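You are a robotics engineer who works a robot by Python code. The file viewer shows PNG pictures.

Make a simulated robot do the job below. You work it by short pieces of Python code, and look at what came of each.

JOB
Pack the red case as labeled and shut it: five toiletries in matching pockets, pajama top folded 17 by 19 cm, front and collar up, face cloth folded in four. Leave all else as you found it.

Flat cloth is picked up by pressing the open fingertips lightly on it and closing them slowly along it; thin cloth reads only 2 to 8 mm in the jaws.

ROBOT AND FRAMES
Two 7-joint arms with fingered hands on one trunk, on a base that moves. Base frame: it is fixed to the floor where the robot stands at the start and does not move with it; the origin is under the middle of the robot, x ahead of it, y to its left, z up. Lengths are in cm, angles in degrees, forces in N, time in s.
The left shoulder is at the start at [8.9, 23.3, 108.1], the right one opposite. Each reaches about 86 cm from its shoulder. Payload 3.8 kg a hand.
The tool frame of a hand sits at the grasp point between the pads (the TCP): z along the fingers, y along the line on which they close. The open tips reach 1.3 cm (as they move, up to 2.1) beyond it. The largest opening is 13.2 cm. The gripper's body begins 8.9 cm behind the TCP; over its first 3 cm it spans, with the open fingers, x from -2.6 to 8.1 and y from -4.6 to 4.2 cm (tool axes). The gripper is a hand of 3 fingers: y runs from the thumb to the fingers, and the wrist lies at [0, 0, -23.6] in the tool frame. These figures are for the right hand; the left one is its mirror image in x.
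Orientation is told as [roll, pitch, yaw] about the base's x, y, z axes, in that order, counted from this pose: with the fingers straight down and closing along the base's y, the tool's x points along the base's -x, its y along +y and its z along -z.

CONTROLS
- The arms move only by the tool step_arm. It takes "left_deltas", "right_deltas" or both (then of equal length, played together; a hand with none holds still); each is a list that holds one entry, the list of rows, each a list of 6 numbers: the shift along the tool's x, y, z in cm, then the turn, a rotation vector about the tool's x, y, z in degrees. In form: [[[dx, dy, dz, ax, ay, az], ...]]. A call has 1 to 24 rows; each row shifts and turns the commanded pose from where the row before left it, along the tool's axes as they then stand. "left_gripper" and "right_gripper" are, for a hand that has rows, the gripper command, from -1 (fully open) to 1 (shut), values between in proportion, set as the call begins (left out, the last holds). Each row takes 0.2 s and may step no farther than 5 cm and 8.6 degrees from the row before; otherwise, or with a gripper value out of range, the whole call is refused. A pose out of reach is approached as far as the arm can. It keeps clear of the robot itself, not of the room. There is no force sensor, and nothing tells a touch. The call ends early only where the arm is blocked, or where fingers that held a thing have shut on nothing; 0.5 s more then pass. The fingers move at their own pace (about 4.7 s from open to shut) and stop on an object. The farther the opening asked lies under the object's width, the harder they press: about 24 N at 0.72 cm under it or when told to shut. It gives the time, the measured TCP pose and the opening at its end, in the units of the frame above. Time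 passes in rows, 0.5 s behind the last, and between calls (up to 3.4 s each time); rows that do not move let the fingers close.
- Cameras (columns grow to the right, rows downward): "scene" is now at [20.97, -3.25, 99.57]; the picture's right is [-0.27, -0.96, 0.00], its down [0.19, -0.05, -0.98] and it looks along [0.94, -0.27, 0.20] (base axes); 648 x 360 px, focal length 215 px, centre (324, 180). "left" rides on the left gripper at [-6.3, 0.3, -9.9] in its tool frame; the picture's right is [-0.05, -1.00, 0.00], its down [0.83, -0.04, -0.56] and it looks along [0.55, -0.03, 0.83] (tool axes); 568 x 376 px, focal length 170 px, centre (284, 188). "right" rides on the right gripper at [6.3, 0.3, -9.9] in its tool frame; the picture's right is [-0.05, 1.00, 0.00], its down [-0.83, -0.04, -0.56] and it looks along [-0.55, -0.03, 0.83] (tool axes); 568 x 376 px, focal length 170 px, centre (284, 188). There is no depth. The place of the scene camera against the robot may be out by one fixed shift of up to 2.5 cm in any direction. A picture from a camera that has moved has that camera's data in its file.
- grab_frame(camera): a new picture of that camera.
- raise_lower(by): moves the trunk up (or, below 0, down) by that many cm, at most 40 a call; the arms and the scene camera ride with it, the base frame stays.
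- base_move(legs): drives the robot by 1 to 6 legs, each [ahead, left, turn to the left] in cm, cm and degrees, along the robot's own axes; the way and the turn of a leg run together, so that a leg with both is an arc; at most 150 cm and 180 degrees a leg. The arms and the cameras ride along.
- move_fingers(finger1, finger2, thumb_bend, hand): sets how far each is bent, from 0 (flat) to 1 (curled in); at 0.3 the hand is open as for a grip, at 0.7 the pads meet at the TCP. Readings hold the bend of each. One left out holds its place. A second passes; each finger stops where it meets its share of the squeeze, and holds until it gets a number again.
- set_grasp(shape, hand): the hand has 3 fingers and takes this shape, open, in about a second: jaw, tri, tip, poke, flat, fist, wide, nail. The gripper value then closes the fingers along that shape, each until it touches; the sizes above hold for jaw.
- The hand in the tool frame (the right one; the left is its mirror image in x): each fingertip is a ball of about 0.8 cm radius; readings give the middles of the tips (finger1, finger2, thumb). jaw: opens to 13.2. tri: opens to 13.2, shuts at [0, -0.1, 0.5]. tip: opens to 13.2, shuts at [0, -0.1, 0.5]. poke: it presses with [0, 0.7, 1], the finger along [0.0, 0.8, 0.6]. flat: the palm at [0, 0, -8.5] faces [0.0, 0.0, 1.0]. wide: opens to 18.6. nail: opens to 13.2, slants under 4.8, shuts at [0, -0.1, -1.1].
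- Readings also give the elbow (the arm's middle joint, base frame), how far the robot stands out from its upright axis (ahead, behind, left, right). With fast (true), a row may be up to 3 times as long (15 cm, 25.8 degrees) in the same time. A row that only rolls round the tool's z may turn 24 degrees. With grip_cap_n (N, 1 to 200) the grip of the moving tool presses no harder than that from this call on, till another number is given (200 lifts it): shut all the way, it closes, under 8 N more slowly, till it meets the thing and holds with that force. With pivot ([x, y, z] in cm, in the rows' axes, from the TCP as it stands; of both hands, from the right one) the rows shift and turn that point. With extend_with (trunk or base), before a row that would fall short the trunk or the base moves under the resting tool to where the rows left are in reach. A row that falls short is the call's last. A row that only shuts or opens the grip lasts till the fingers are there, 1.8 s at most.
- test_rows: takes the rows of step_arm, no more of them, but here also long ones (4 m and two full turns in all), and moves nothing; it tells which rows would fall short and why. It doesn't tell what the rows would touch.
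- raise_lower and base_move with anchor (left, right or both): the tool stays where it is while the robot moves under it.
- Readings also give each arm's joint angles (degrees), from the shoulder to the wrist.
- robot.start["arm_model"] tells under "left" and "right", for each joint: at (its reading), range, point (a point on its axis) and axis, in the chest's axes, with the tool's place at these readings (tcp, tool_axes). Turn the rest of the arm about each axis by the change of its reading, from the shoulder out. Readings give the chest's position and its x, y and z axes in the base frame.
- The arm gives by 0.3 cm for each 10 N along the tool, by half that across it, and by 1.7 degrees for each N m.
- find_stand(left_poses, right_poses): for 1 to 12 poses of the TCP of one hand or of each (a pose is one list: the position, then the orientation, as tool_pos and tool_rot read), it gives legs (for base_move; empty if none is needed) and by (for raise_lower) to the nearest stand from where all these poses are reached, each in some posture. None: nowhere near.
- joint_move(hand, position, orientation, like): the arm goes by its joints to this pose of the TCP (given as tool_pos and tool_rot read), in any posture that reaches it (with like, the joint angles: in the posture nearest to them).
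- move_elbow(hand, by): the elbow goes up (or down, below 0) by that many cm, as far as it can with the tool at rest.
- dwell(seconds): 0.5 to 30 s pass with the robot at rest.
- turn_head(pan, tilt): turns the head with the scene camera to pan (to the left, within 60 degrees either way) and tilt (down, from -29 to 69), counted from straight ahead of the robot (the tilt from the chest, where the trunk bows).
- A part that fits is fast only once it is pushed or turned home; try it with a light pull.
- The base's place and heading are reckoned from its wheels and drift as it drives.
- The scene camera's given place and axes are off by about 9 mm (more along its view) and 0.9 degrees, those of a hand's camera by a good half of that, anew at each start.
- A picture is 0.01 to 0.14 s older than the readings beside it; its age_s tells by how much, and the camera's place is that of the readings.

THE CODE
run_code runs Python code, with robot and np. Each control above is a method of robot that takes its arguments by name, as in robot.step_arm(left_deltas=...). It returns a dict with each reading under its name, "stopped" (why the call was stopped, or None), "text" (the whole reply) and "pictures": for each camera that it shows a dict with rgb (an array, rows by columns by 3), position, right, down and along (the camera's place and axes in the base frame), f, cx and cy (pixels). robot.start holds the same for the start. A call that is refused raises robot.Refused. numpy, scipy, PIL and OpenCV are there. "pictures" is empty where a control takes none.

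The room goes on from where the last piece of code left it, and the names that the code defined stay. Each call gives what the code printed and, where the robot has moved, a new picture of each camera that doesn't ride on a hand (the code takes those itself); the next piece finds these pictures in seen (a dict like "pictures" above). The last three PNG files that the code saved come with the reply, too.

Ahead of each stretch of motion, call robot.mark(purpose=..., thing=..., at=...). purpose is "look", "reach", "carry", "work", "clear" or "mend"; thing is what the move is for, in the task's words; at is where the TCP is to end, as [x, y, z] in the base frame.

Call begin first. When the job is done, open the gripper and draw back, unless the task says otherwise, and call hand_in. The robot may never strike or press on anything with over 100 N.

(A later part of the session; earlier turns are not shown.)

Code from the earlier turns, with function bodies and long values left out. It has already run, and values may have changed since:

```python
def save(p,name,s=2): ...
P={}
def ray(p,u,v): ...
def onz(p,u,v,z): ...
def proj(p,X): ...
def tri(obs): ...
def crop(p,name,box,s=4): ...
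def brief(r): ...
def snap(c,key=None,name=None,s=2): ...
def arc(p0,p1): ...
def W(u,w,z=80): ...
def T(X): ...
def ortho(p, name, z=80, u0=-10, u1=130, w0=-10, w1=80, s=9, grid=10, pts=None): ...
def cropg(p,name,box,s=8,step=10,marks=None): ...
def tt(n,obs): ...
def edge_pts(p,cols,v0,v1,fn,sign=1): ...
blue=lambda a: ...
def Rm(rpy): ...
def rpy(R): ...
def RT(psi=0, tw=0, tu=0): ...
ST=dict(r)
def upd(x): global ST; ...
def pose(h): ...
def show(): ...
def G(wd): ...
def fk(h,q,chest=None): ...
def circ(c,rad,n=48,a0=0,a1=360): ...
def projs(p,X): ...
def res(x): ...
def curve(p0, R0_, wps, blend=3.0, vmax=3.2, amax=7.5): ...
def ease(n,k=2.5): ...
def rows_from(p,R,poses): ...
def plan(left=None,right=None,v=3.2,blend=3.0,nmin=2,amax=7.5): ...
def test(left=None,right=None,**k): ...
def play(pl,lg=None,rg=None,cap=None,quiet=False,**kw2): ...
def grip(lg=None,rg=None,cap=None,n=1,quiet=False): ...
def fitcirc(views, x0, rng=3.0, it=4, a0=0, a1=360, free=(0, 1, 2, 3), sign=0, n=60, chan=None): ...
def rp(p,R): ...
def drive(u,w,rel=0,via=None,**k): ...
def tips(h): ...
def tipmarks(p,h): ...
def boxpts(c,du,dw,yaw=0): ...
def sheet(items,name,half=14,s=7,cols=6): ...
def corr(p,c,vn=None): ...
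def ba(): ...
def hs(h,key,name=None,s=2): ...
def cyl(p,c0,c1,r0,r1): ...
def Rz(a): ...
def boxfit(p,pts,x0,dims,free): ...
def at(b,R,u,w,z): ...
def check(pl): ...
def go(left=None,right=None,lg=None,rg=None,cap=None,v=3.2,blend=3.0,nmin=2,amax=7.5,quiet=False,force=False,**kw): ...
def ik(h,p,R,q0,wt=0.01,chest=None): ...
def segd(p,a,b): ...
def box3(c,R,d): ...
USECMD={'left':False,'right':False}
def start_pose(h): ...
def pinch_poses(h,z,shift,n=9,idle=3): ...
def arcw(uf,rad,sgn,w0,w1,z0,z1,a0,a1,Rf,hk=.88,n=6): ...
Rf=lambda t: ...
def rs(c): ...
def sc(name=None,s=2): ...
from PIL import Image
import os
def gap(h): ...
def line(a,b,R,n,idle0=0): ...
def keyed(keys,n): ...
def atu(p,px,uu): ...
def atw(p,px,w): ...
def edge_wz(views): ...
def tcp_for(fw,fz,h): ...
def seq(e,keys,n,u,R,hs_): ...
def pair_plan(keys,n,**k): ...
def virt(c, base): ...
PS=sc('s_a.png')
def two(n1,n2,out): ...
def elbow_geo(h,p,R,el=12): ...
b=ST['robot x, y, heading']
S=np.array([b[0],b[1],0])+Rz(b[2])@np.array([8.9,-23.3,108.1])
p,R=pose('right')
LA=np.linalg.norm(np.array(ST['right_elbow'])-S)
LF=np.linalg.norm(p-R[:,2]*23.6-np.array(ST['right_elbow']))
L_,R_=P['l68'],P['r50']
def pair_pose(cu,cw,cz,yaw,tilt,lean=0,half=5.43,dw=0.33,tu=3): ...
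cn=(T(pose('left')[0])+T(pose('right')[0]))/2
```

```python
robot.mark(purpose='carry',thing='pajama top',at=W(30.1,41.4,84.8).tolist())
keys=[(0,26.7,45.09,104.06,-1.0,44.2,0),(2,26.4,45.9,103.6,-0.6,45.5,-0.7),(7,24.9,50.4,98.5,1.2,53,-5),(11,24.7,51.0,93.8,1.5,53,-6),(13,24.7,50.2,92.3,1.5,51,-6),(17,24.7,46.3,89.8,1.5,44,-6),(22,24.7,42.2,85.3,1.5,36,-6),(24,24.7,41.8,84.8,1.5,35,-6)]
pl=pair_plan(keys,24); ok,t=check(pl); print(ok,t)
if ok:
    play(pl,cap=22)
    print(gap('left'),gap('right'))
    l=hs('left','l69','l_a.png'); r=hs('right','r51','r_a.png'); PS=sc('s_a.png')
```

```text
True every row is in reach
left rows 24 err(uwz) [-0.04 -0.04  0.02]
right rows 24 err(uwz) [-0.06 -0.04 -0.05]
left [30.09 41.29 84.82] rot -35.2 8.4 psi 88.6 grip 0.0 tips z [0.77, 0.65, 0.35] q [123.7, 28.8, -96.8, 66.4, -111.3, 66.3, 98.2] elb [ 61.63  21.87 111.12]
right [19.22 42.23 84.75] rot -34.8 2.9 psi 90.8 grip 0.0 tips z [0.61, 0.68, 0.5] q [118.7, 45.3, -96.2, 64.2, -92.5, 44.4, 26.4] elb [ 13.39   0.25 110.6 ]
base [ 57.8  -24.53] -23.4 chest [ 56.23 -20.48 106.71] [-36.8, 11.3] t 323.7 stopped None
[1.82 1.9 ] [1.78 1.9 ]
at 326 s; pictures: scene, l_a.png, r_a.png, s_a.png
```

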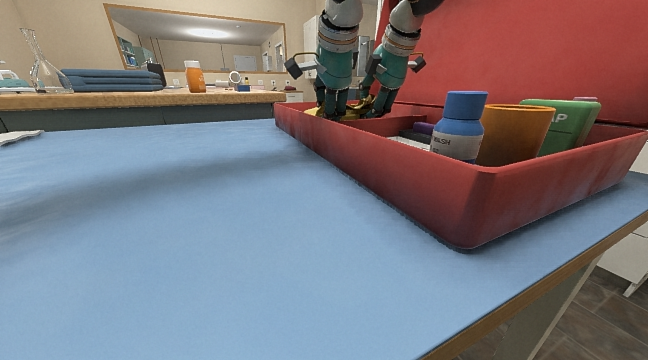

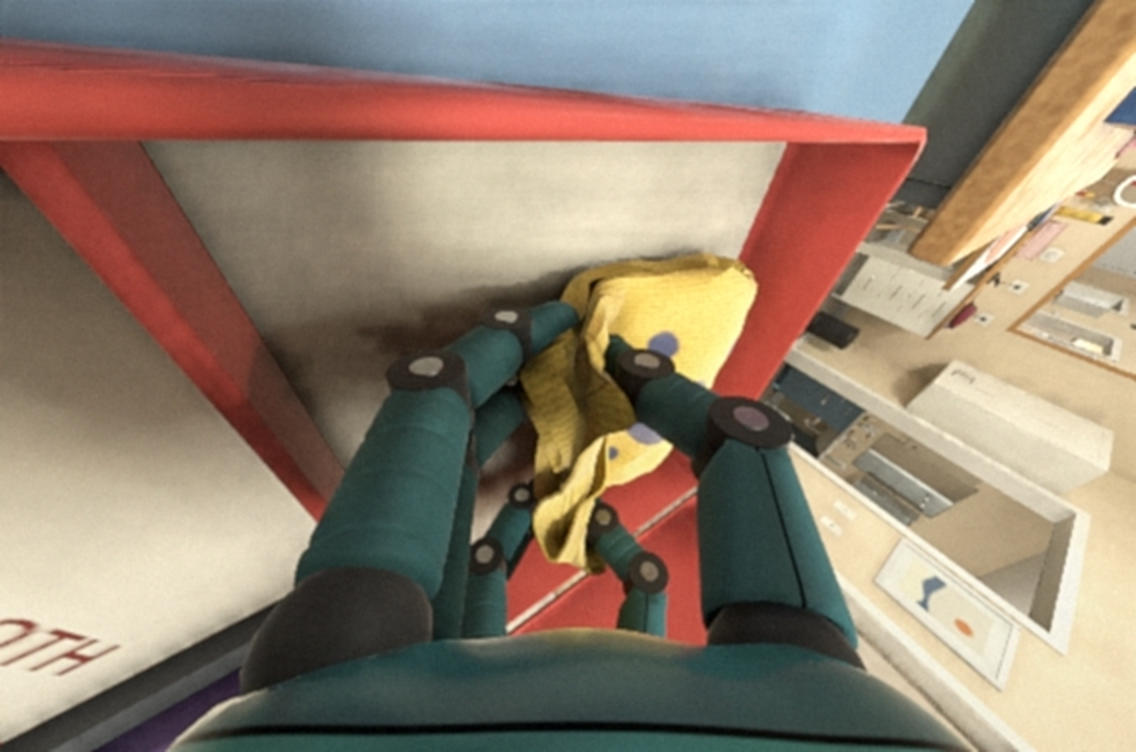

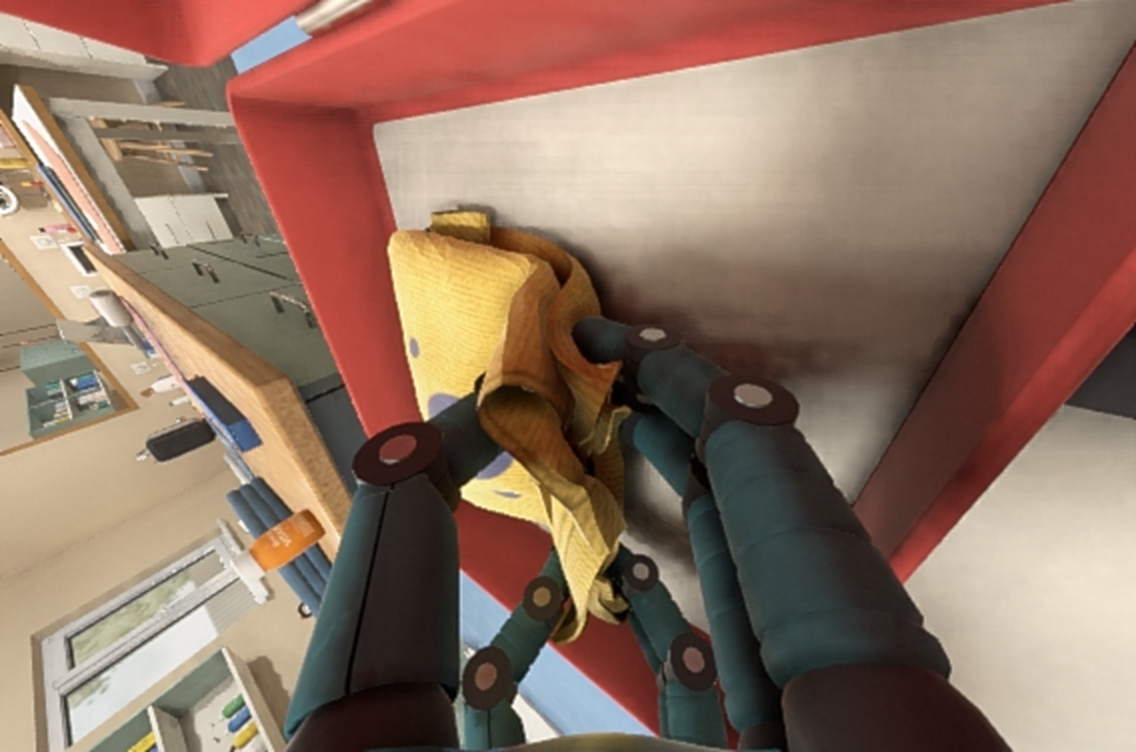

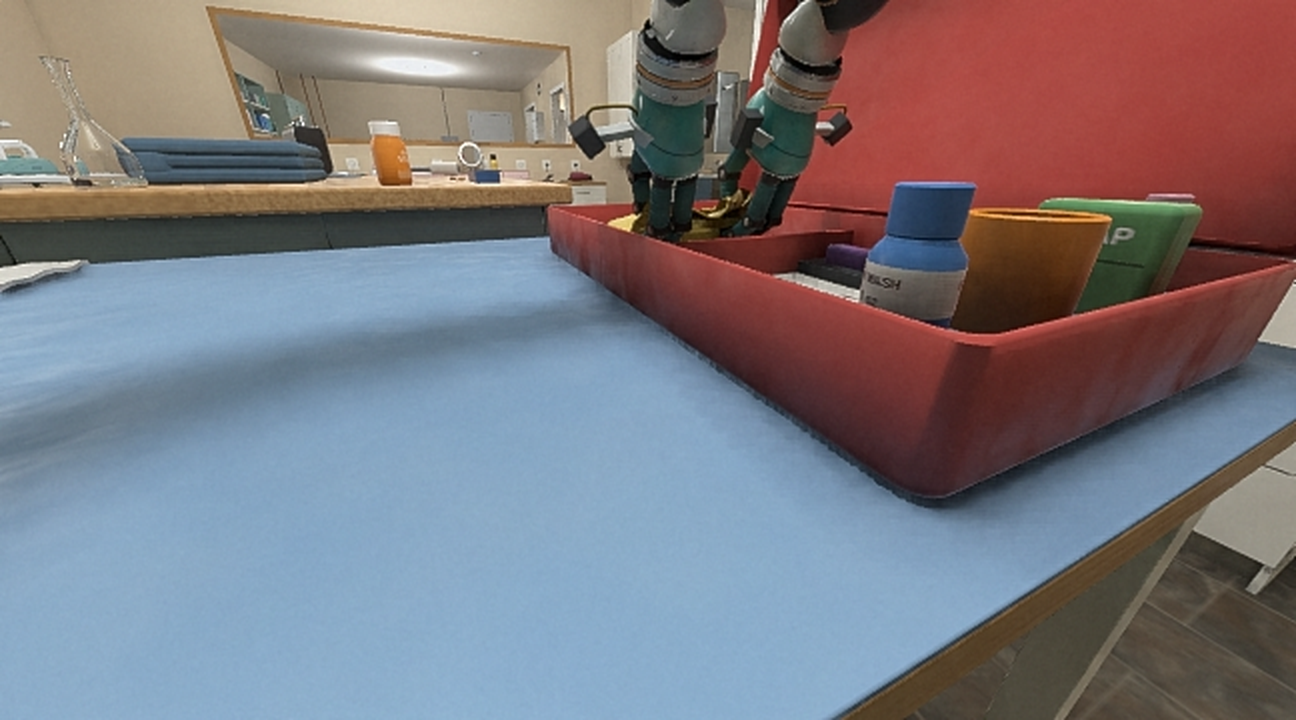

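```python
print('fold',T(onz(P['l69'],377,142,83.5)),T(onz(P['r51'],195,122,83.5)))
robot.mark(purpose='clear',thing='pajama top',at=W(32,37,98).tolist())
keys=[(0,24.7,41.8,84.8,1.5,35,-6),(3,24.7,41.75,84.82,1.5,35,-6),(7,24.7,39.4,86.05,1.5,26,-6),(11,24.7,36.4,87.9,1.5,20,-6),(15,25.3,35.6,92.5,1.5,15,-5),(20,26.3,37.5,98,1.5,12,-3)]
pl=pair_plan(keys,20); ok,t=check(pl); print(ok,t)
for k in keys: print(elbow_geo('right',*pair_pose(*k[1:])['right'],18))
if ok:
    play(pl,lg=3.0,rg=3.0)
    l=hs('left','l70','l_a.png'); r=hs('right','r52','r_a.png'); PS=sc('s_a.png')
```

```text
fold [30.06 55.09 83.5 ] [16.39 54.96 83.5 ]
True every row is in reach
(array([ 13.13,   0.28, 110.3 ]), array([ 20.08,  28.72, 104.1 ]), np.float64(56.0))
(array([ 13.09,   0.25, 110.32]), array([ 20.08,  28.67, 104.12]), np.float64(55.9))
(array([ 13.82,   0.63, 111.76]), array([ 20.19,  29.5 , 107.23]), np.float64(56.6))
(array([ 13.24,  -0.1 , 113.47]), array([ 20.27,  28.78, 110.05]), np.float64(55.9))
(array([ 14.92,   0.56, 115.7 ]), array([ 20.53,  29.95, 115.28]), np.float64(57.4))
(array([ 20.85,   3.47, 116.76]), array([ 20.74,  33.07, 121.08]), np.float64(61.3))
left rows 20 err(uwz) [ 0.04 -0.01  0.  ]
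right rows 20 err(uwz) [ 0.12 -0.1   0.04]
left [31.77 37.01 98.  ] rot -12.0 6.1 psi 90.9 grip 3.13 tips z [0.43, 0.54, 0.4] q [132.2, 29.8, -82.6, 50.2, -84.1, 87.4, 73.8] elb [ 61.39  20.49 116.8 ]
right [20.99 37.87 98.04] rot -12.5 0.0 psi 91.5 grip 3.07 tips z [0.5, 0.6, 0.38] q [131.8, 34.6, -91.4, 35.8, -71.1, 84.1, 4.6] elb [ 20.44   3.19 116.7 ]
base [ 57.8  -24.53] -23.4 chest [ 56.24 -20.49 106.73] [-36.8, 11.3] t 331.3 stopped None
at 331 s; pictures: scene, l_a.png, r_a.png, s_a.png
```

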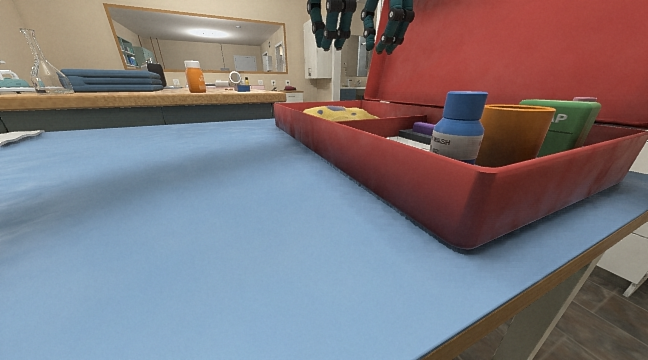

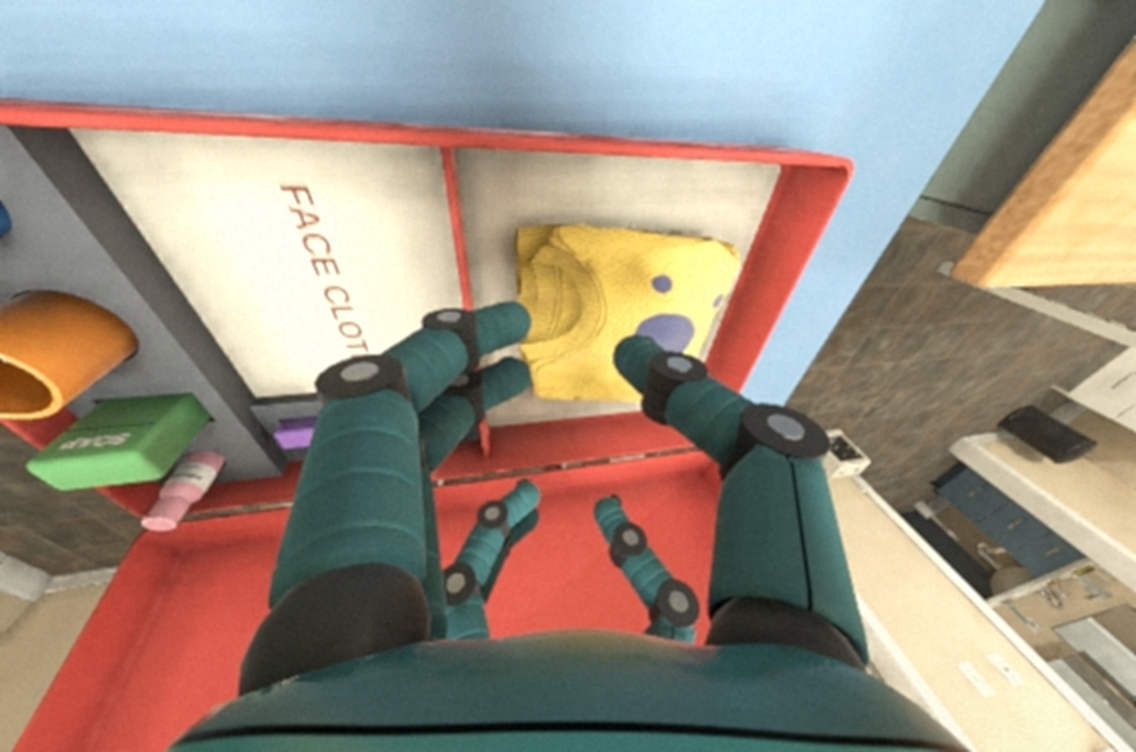

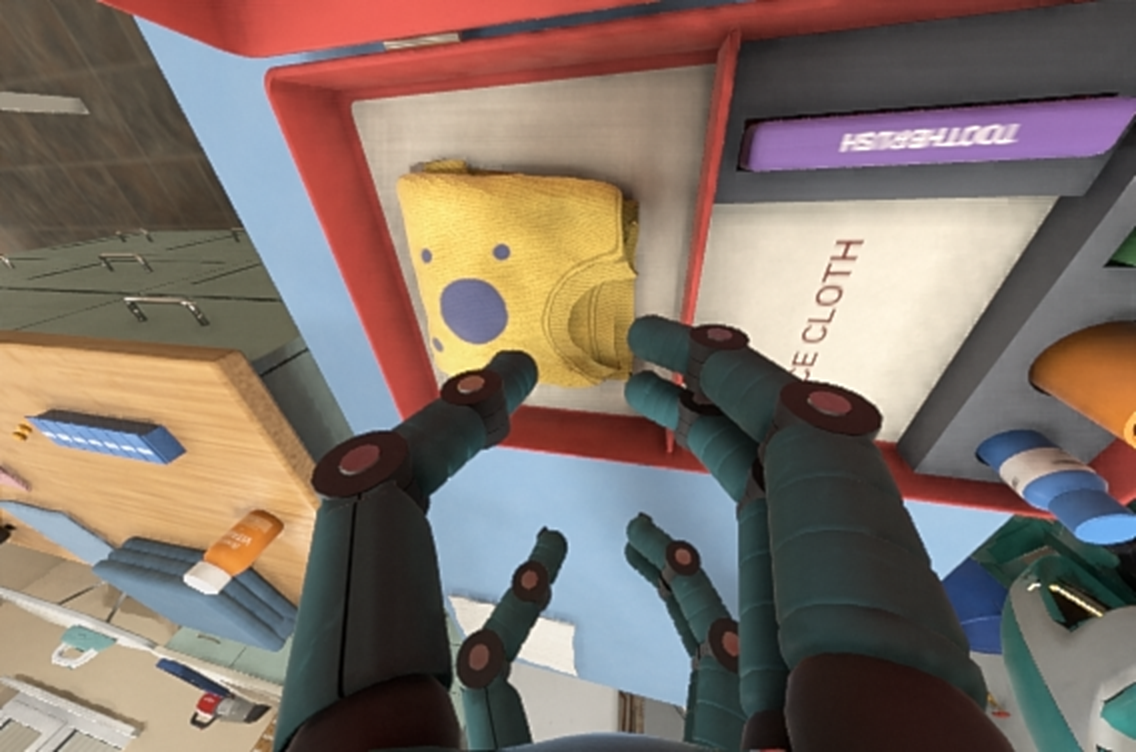

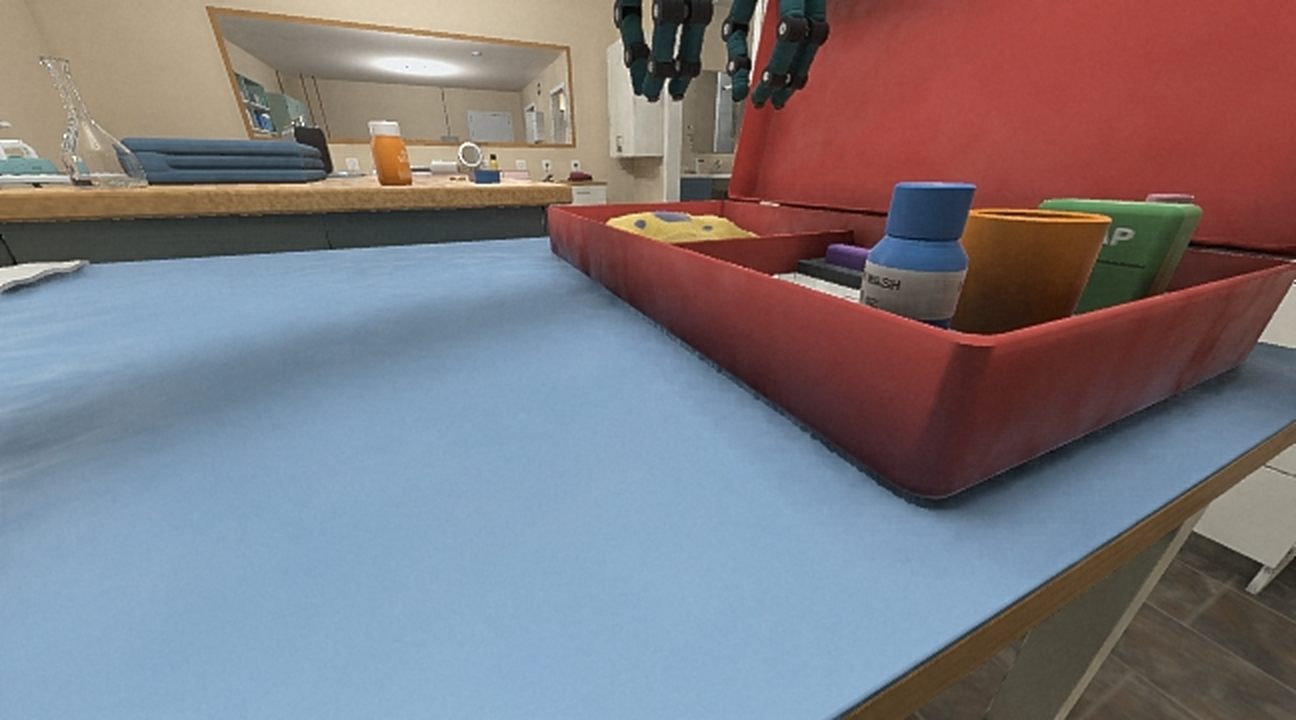

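```python
L_,R_=P['l70'],P['r52']
ortho(L_,'o1.png',z=82.5,u0=10,u1=38,w0=31,w1=59,s=24,grid=2); ortho(R_,'o2.png',z=82.5,u0=10,u1=38,w0=31,w1=59,s=24,grid=2); two('o1.png','o2.png','o3.png')
cropg(L_,'c1.png',(250,100,385,210),7); cropg(R_,'c2.png',(190,70,330,205),7)
```

```text
at 331 s; pictures: o3.png, c1.png, c2.png
```

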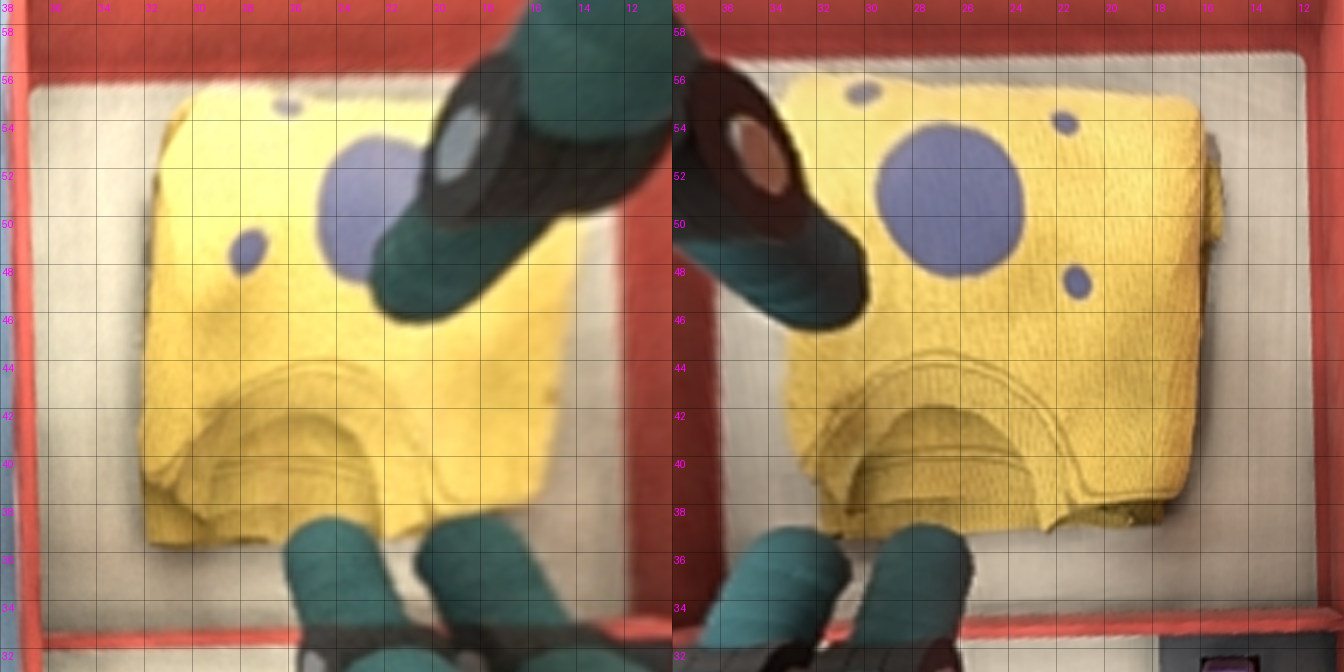

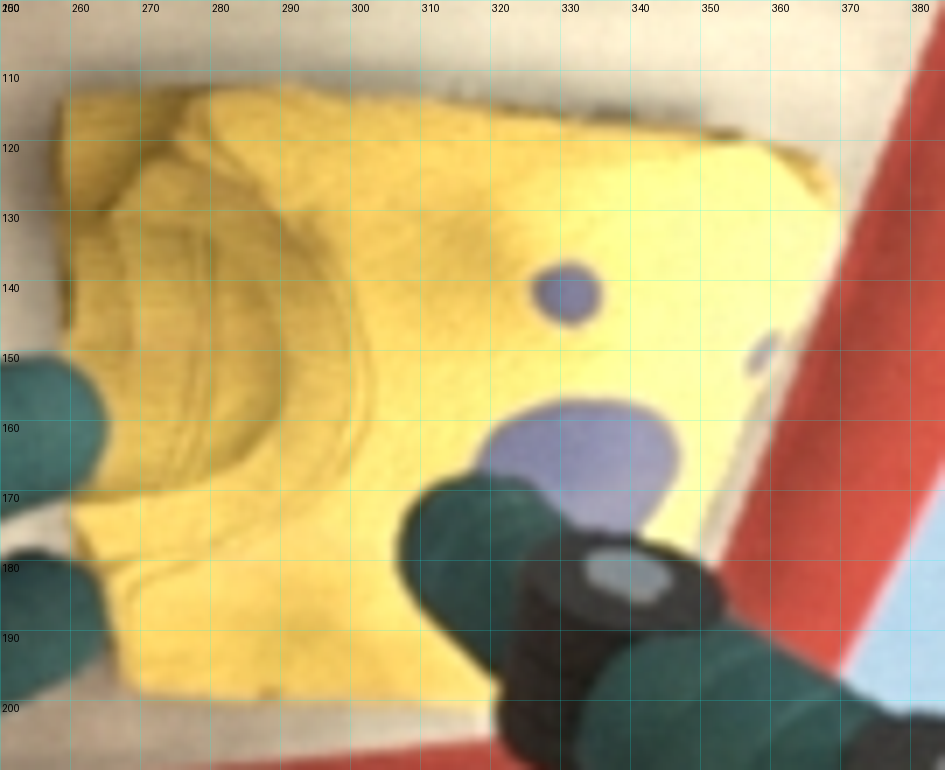

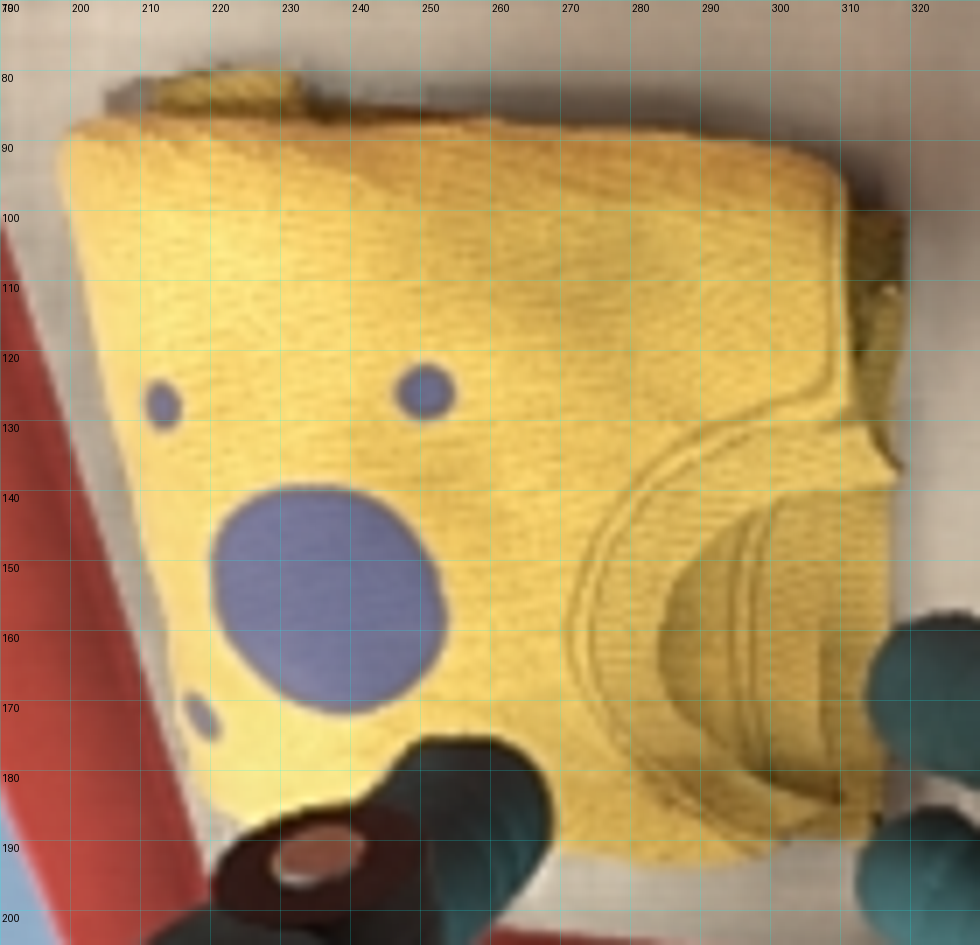

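```python
for k in ['l62','r44','l59']:
    print(k,T(np.array(P[k]['base'][:2]+[0])))
ortho(P['l62'],'o1.png',z=3,u0=30,u1=140,w0=-75,w1=40,s=6,grid=10); ortho(P['r44'],'o2.png',z=3,u0=30,u1=140,w0=-75,w1=40,s=6,grid=10); two('o1.png','o2.png','o3.png')
tt('foot tip',[(P['l62'],151,116),(P['l61'],126,116)])
tt('foot tip2',[(P['l62'],130,53),(P['l61'],99,52)])
print(robot.start['text'][:1500])
```

```text
l62 [ 79.11 -49.93   0.  ]
r44 [ 79.11 -49.93   0.  ]
l59 [ 79.34 -27.26   0.  ]
foot tip [ 69.01 -38.17   1.72] [0.5, 0.6]
foot tip2 [ 90.01 -36.68   3.77] [1.1, 1.2]
time_s: 0.0
left_tool_pos: [43.73, 3.56, 99.14]
left_tool_rot: [-0.5, -0.2, -0.3]
left_grip_width: 13.18
left_shape: jaw
left_bend: [0.3, 0.3, 0.3]
left_fingertips: [[-1.21, 7.39, 0.5], [1.2, 7.43, 0.48], [-0.03, -7.49, 0.44]]
left_joint angles: [128.6, 50.9, -70.0, 104.9, -70.6, 96.9, -5.5]
left_elbow: [38.21, 32.82, 118.0]
right_tool_pos: [35.63, -25.18, 118.77]
right_tool_rot: [0.2, -0.2, 0.2]
right_grip_width: 13.18
right_shape: jaw
right_bend: [0.3, 0.3, 0.3]
right_fingertips: [[1.19, 7.4, 0.55], [-1.18, 7.4, 0.5], [0.02, -7.53, 0.4]]
right_joint angles: [20.9, 141.6, 43.7, 94.0, -35.2, 107.1, 132.7]
right_elbow: [14.11, -42.81, 131.2]
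trunk travel left (down, up): [-37.0, 11.2]
robot x, y, heading: [-0.47, 0.2, 0.1]
stands out: [52.0, 28.0, 38.0, 51.0]
chest position: [4.24, 0.01, 106.89]
chest axes: [[0.8888, 0.0, -0.4584], [0.0, 1.0, 0.0], [0.4584, 0.0, 0.8888]]
head pan, tilt: [-15.7, -11.6]
at 331 s; pictures: o3.png
```

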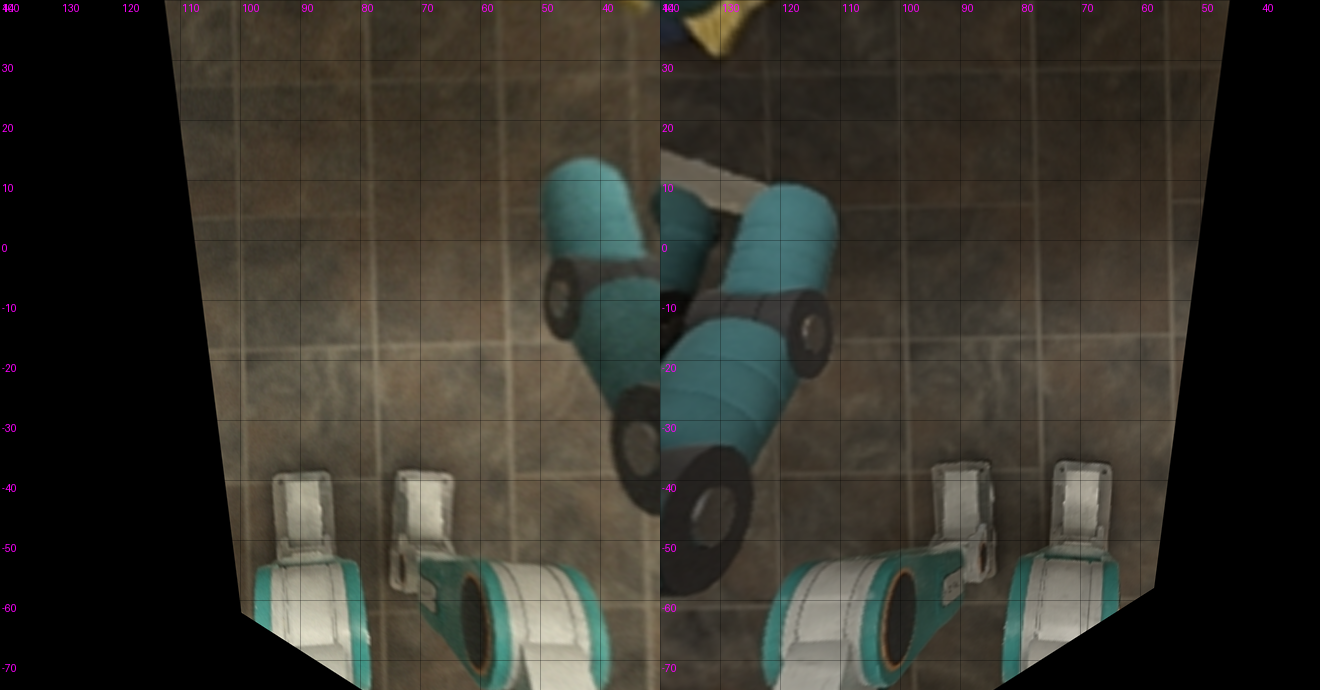

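```python
robot.mark(purpose='reach',thing='face cloth',at=W(112,45.5,82).tolist())
x=drive(101.5,-23.5,0)
l=hs('left','l71','l_a.png'); r=hs('right','r53','r_a.png'); PS=sc()
ortho(P['l71'],'o1.png',z=80.8,u0=80,u1=124,w0=34,w1=78,s=15,grid=2); ortho(P['r53'],'o2.png',z=80.8,u0=80,u1=124,w0=34,w1=78,s=15,grid=2); two('o1.png','o2.png','o3.png')
```

```text
left [98.33 43.35 98.07] rot -12.0 6.1 psi 113.2 grip 3.13 tips z [0.43, 0.54, 0.4] q [132.2, 29.9, -82.6, 50.1, -84.1, 87.5, 73.6] elb [119.43  16.84 116.82]
right [88.61 48.23 98.01] rot -12.5 0.0 psi 113.7 grip 3.07 tips z [0.5, 0.6, 0.38] q [131.7, 34.5, -91.4, 35.6, -71.1, 84.1, 4.5] elb [ 75.06  16.32 116.71]
base [ 99.25 -23.63] -0.7 chest [ 99.08 -19.17 106.74] [-36.8, 11.3] t 339.5 stopped stopped in leg 1: the robot was blocked (the scanner: something stands in the base's way); the commanded pose is now the measured one
at 340 s; pictures: scene, l_a.png, r_a.png, o3.png
```

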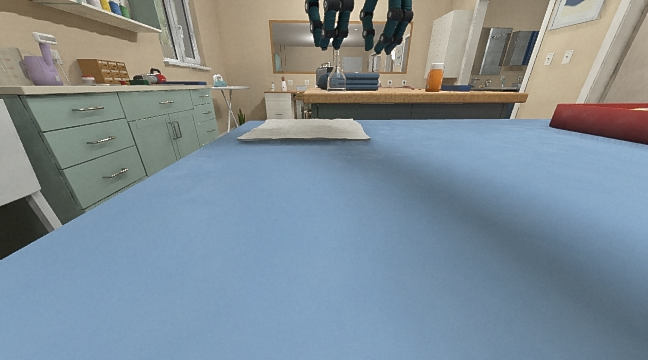

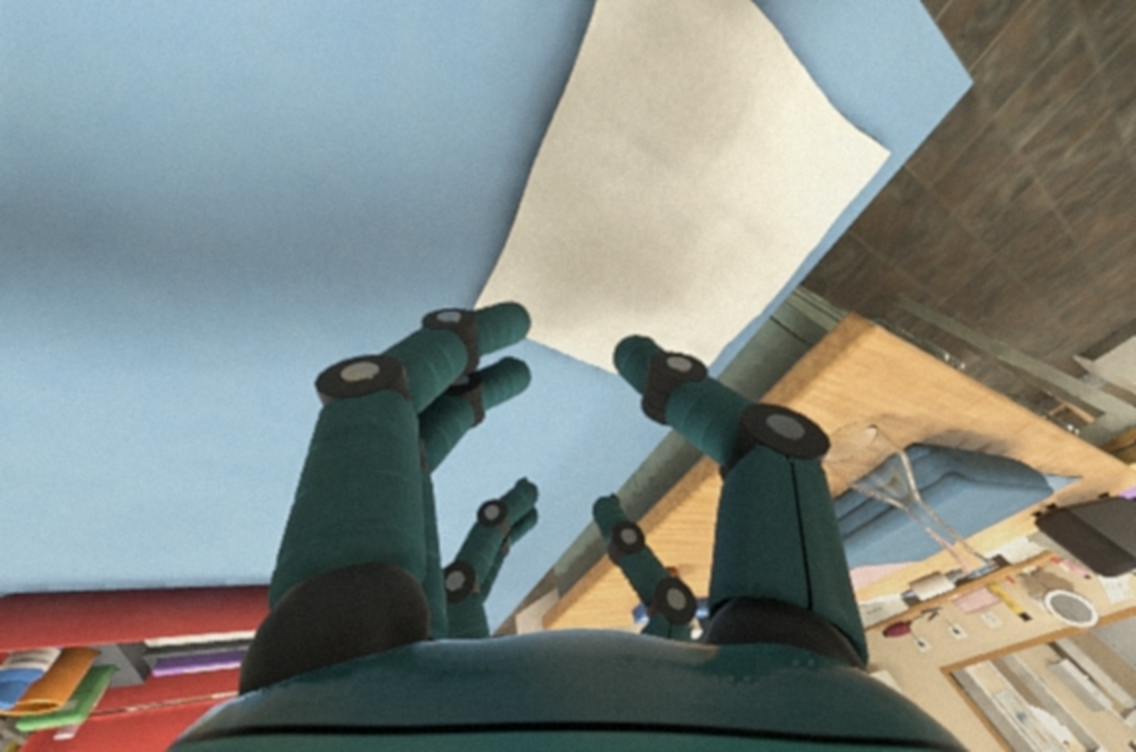

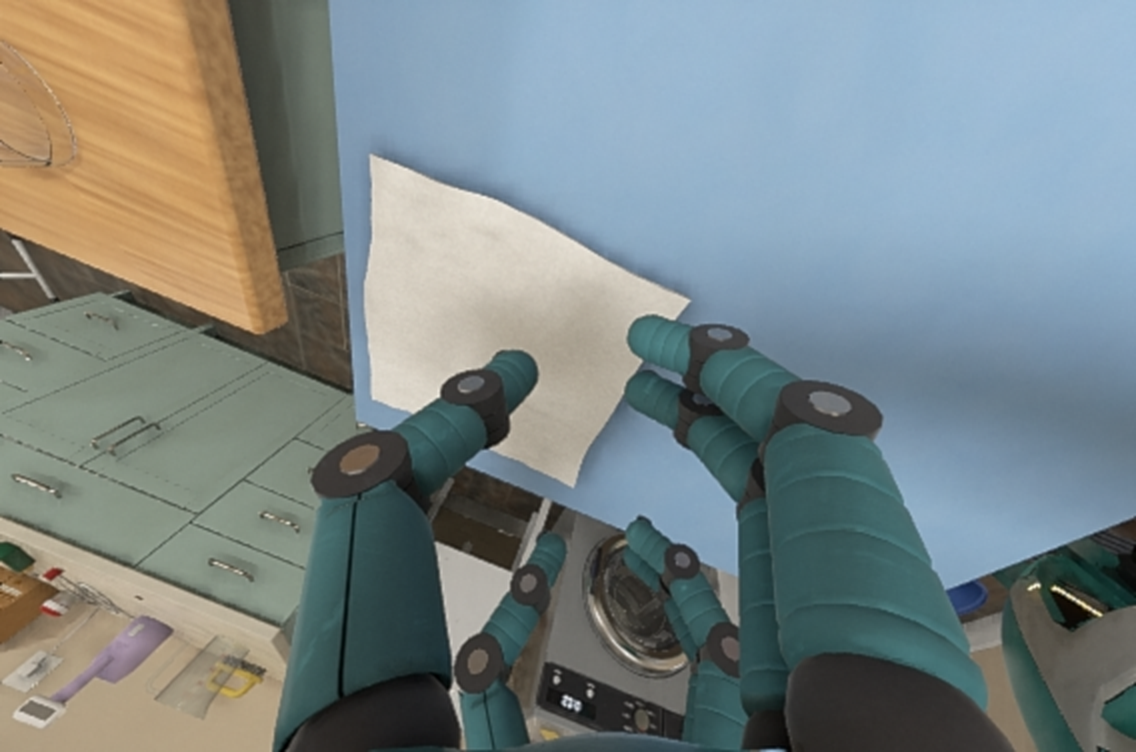

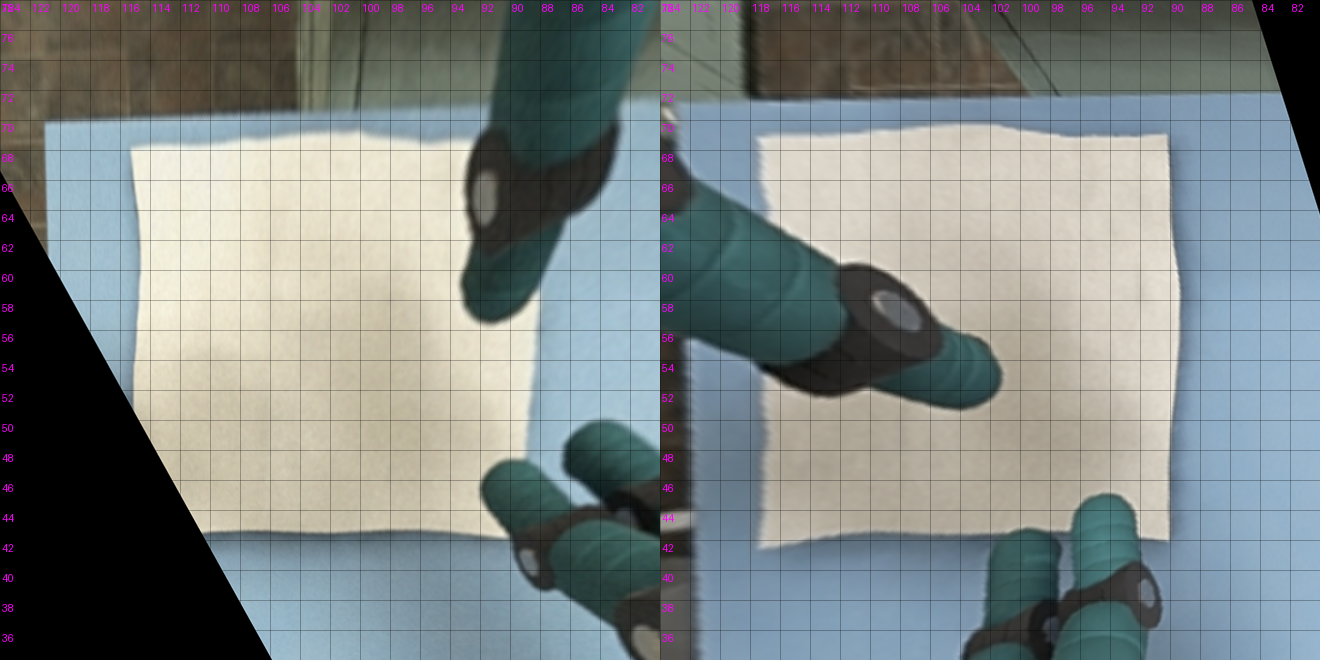

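```python
print(x['text'][:300])
R15=RT(90,tw=15)
go(left=[(W(111,47.7,89),RT(95,tw=15,tu=-1)),(W(112,47.7,84.5),R15)],right=[(W(92.6,47.8,89),RT(95,tw=15)),(W(93,47.8,84.5),R15)],lg=5.5,rg=5.5,quiet=True)
l=hs('left','l72'); r=hs('right','r54')
go(left=[(W(112,47.7,82.62),R15)],right=[(W(93,47.8,82.62),R15)],v=0.8)
USECMD['left']=USECMD['right']=True
l=hs('left','l73','l_a.png'); r=hs('right','r55','r_a.png')
```

```text
time_s: 339.5
left_tool_pos: [148.14, -52.99, 98.07]
left_tool_rot: [-12.0, 6.1, 8.7]
left_grip_width: 3.13
left_shape: jaw
left_bend: [0.61, 0.61, 0.61]
left_fingertips: [[-1.2, 2.35, 0.43], [1.21, 2.36, 0.54], [-0.03, -2.43, 0.4]]
left_joint angles: [132.2, 29.9, -82.6, 50.1, -84.1, 87.5, 73.6]
le
left rows 4 err(uwz) [-0.06 -0.07  0.37]
right rows 4 err(uwz) [ 0.1  -0.09  0.38]
left [111.94  47.63  82.99] rot -15.2 0.1 psi 89.9 grip 5.42 tips z [0.54, 0.51, 0.36] q [115.2, 43.7, -85.6, 59.9, -91.7, 71.5, 43.8] elb [129.39  17.47 109.1 ]
right [93.1  47.71 83.  ] rot -15.2 -0.1 psi 90.0 grip 5.39 tips z [0.56, 0.54, 0.38] q [122.5, 29.9, -98.2, 47.8, -79.9, 67.3, 43.4] elb [ 76.18  17.38 110.6 ]
base [ 99.25 -23.63] -0.7 chest [ 99.09 -19.27 106.76] [-36.8, 11.3] t 343.0 stopped None
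at 343 s; pictures: scene, l_a.png, r_a.png
```

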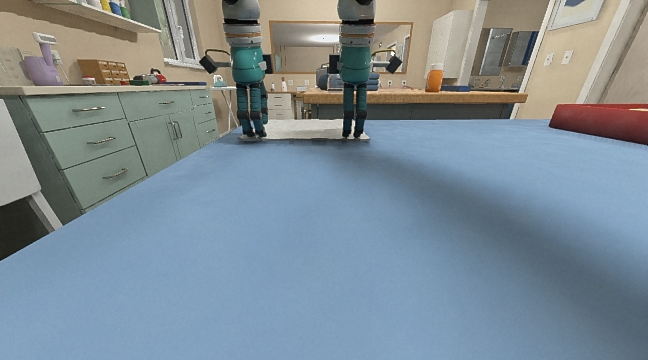

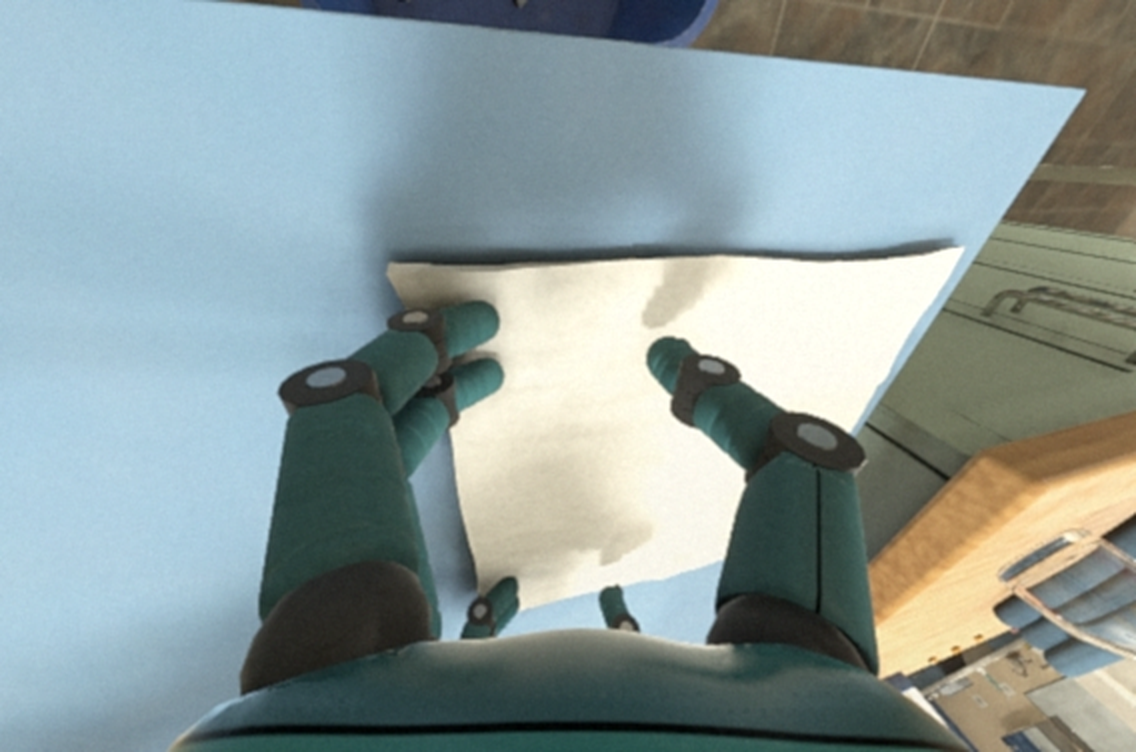

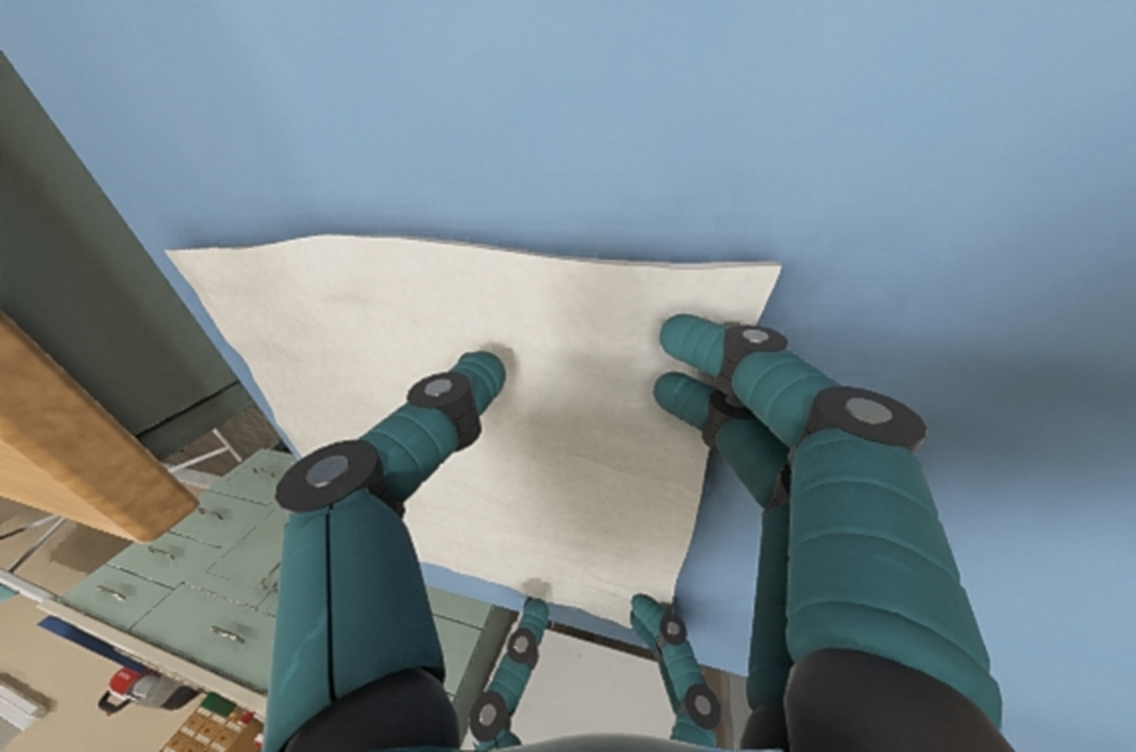

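```python
robot.mark(purpose='work',thing='face cloth',at=W(112,32.7,82.8).tolist())
go(left=[(W(112,32.7,82.72),R15)],right=[(W(93,32.8,82.72),R15)],v=2.2)
l=hs('left','l74'); r=hs('right','r56')
robot.mark(purpose='reach',thing='face cloth',at=W(112,40.4,81.8).tolist())
R2=RT(90,tw=-1.5)
go(left=[(W(112,32.9,85),RT(90,tw=13)),(W(112,40.2,86),R2)],right=[(W(93,33,85),RT(90,tw=13)),(W(93,40.4,86),R2)],v=2.2,blend=1.5)
USECMD['left']=USECMD['right']=False
l=hs('left','l75','l_a.png'); r=hs('right','r57','r_a.png')
ortho(P['l75'],'o1.png',z=81.0,u0=85,u1=120,w0=23,w1=58,s=19,grid=2); ortho(P['r57'],'o2.png',z=81.0,u0=85,u1=120,w0=23,w1=58,s=19,grid=2); two('o1.png','o2.png','o3.png')
```

```text
left rows 10 err(uwz) [-0.12  0.05  0.28]
right rows 10 err(uwz) [0.11 0.14 0.32]
left [111.88  32.75  83.  ] rot -15.2 0.1 psi 89.9 grip 5.55 tips z [0.54, 0.54, 0.36] q [116.1, 61.4, -87.7, 105.8, -99.1, 72.8, 73.5] elb [138.26  13.72 111.91]
right [93.11 32.94 83.04] rot -15.1 -0.1 psi 89.9 grip 5.55 tips z [0.48, 0.49, 0.38] q [130.5, 47.2, -104.0, 98.0, -90.2, 62.9, 78.3] elb [ 67.77  15.22 116.7 ]
base [ 99.25 -23.63] -0.7 chest [ 99.08 -19.22 106.74] [-36.8, 11.3] t 345.5 stopped None
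left rows 7 err(uwz) [-0.13 -0.05  0.02]
right rows 7 err(uwz) [0.05 0.01 0.06]
left [111.87  40.15  86.02] rot 1.4 -0.1 psi 89.9 grip 5.55 tips z [0.6, 0.56, 0.36] q [118.1, 45.9, -84.1, 63.1, -79.5, 87.5, 43.1] elb [130.1   17.04 110.99]
right [93.05 40.41 86.06] rot 1.4 0.1 psi 90.2 grip 5.55 tips z [0.48, 0.49, 0.38] q [125.6, 32.4, -96.4, 51.0, -68.5, 83.1, 41.7] elb [ 75.32  17.2  112.8 ]
base [ 99.25 -23.63] -0.7 chest [ 99.09 -19.19 106.74] [-36.8, 11.3] t 347.4 stopped None
at 347 s; pictures: scene, l_a.png, r_a.png, o3.png
```

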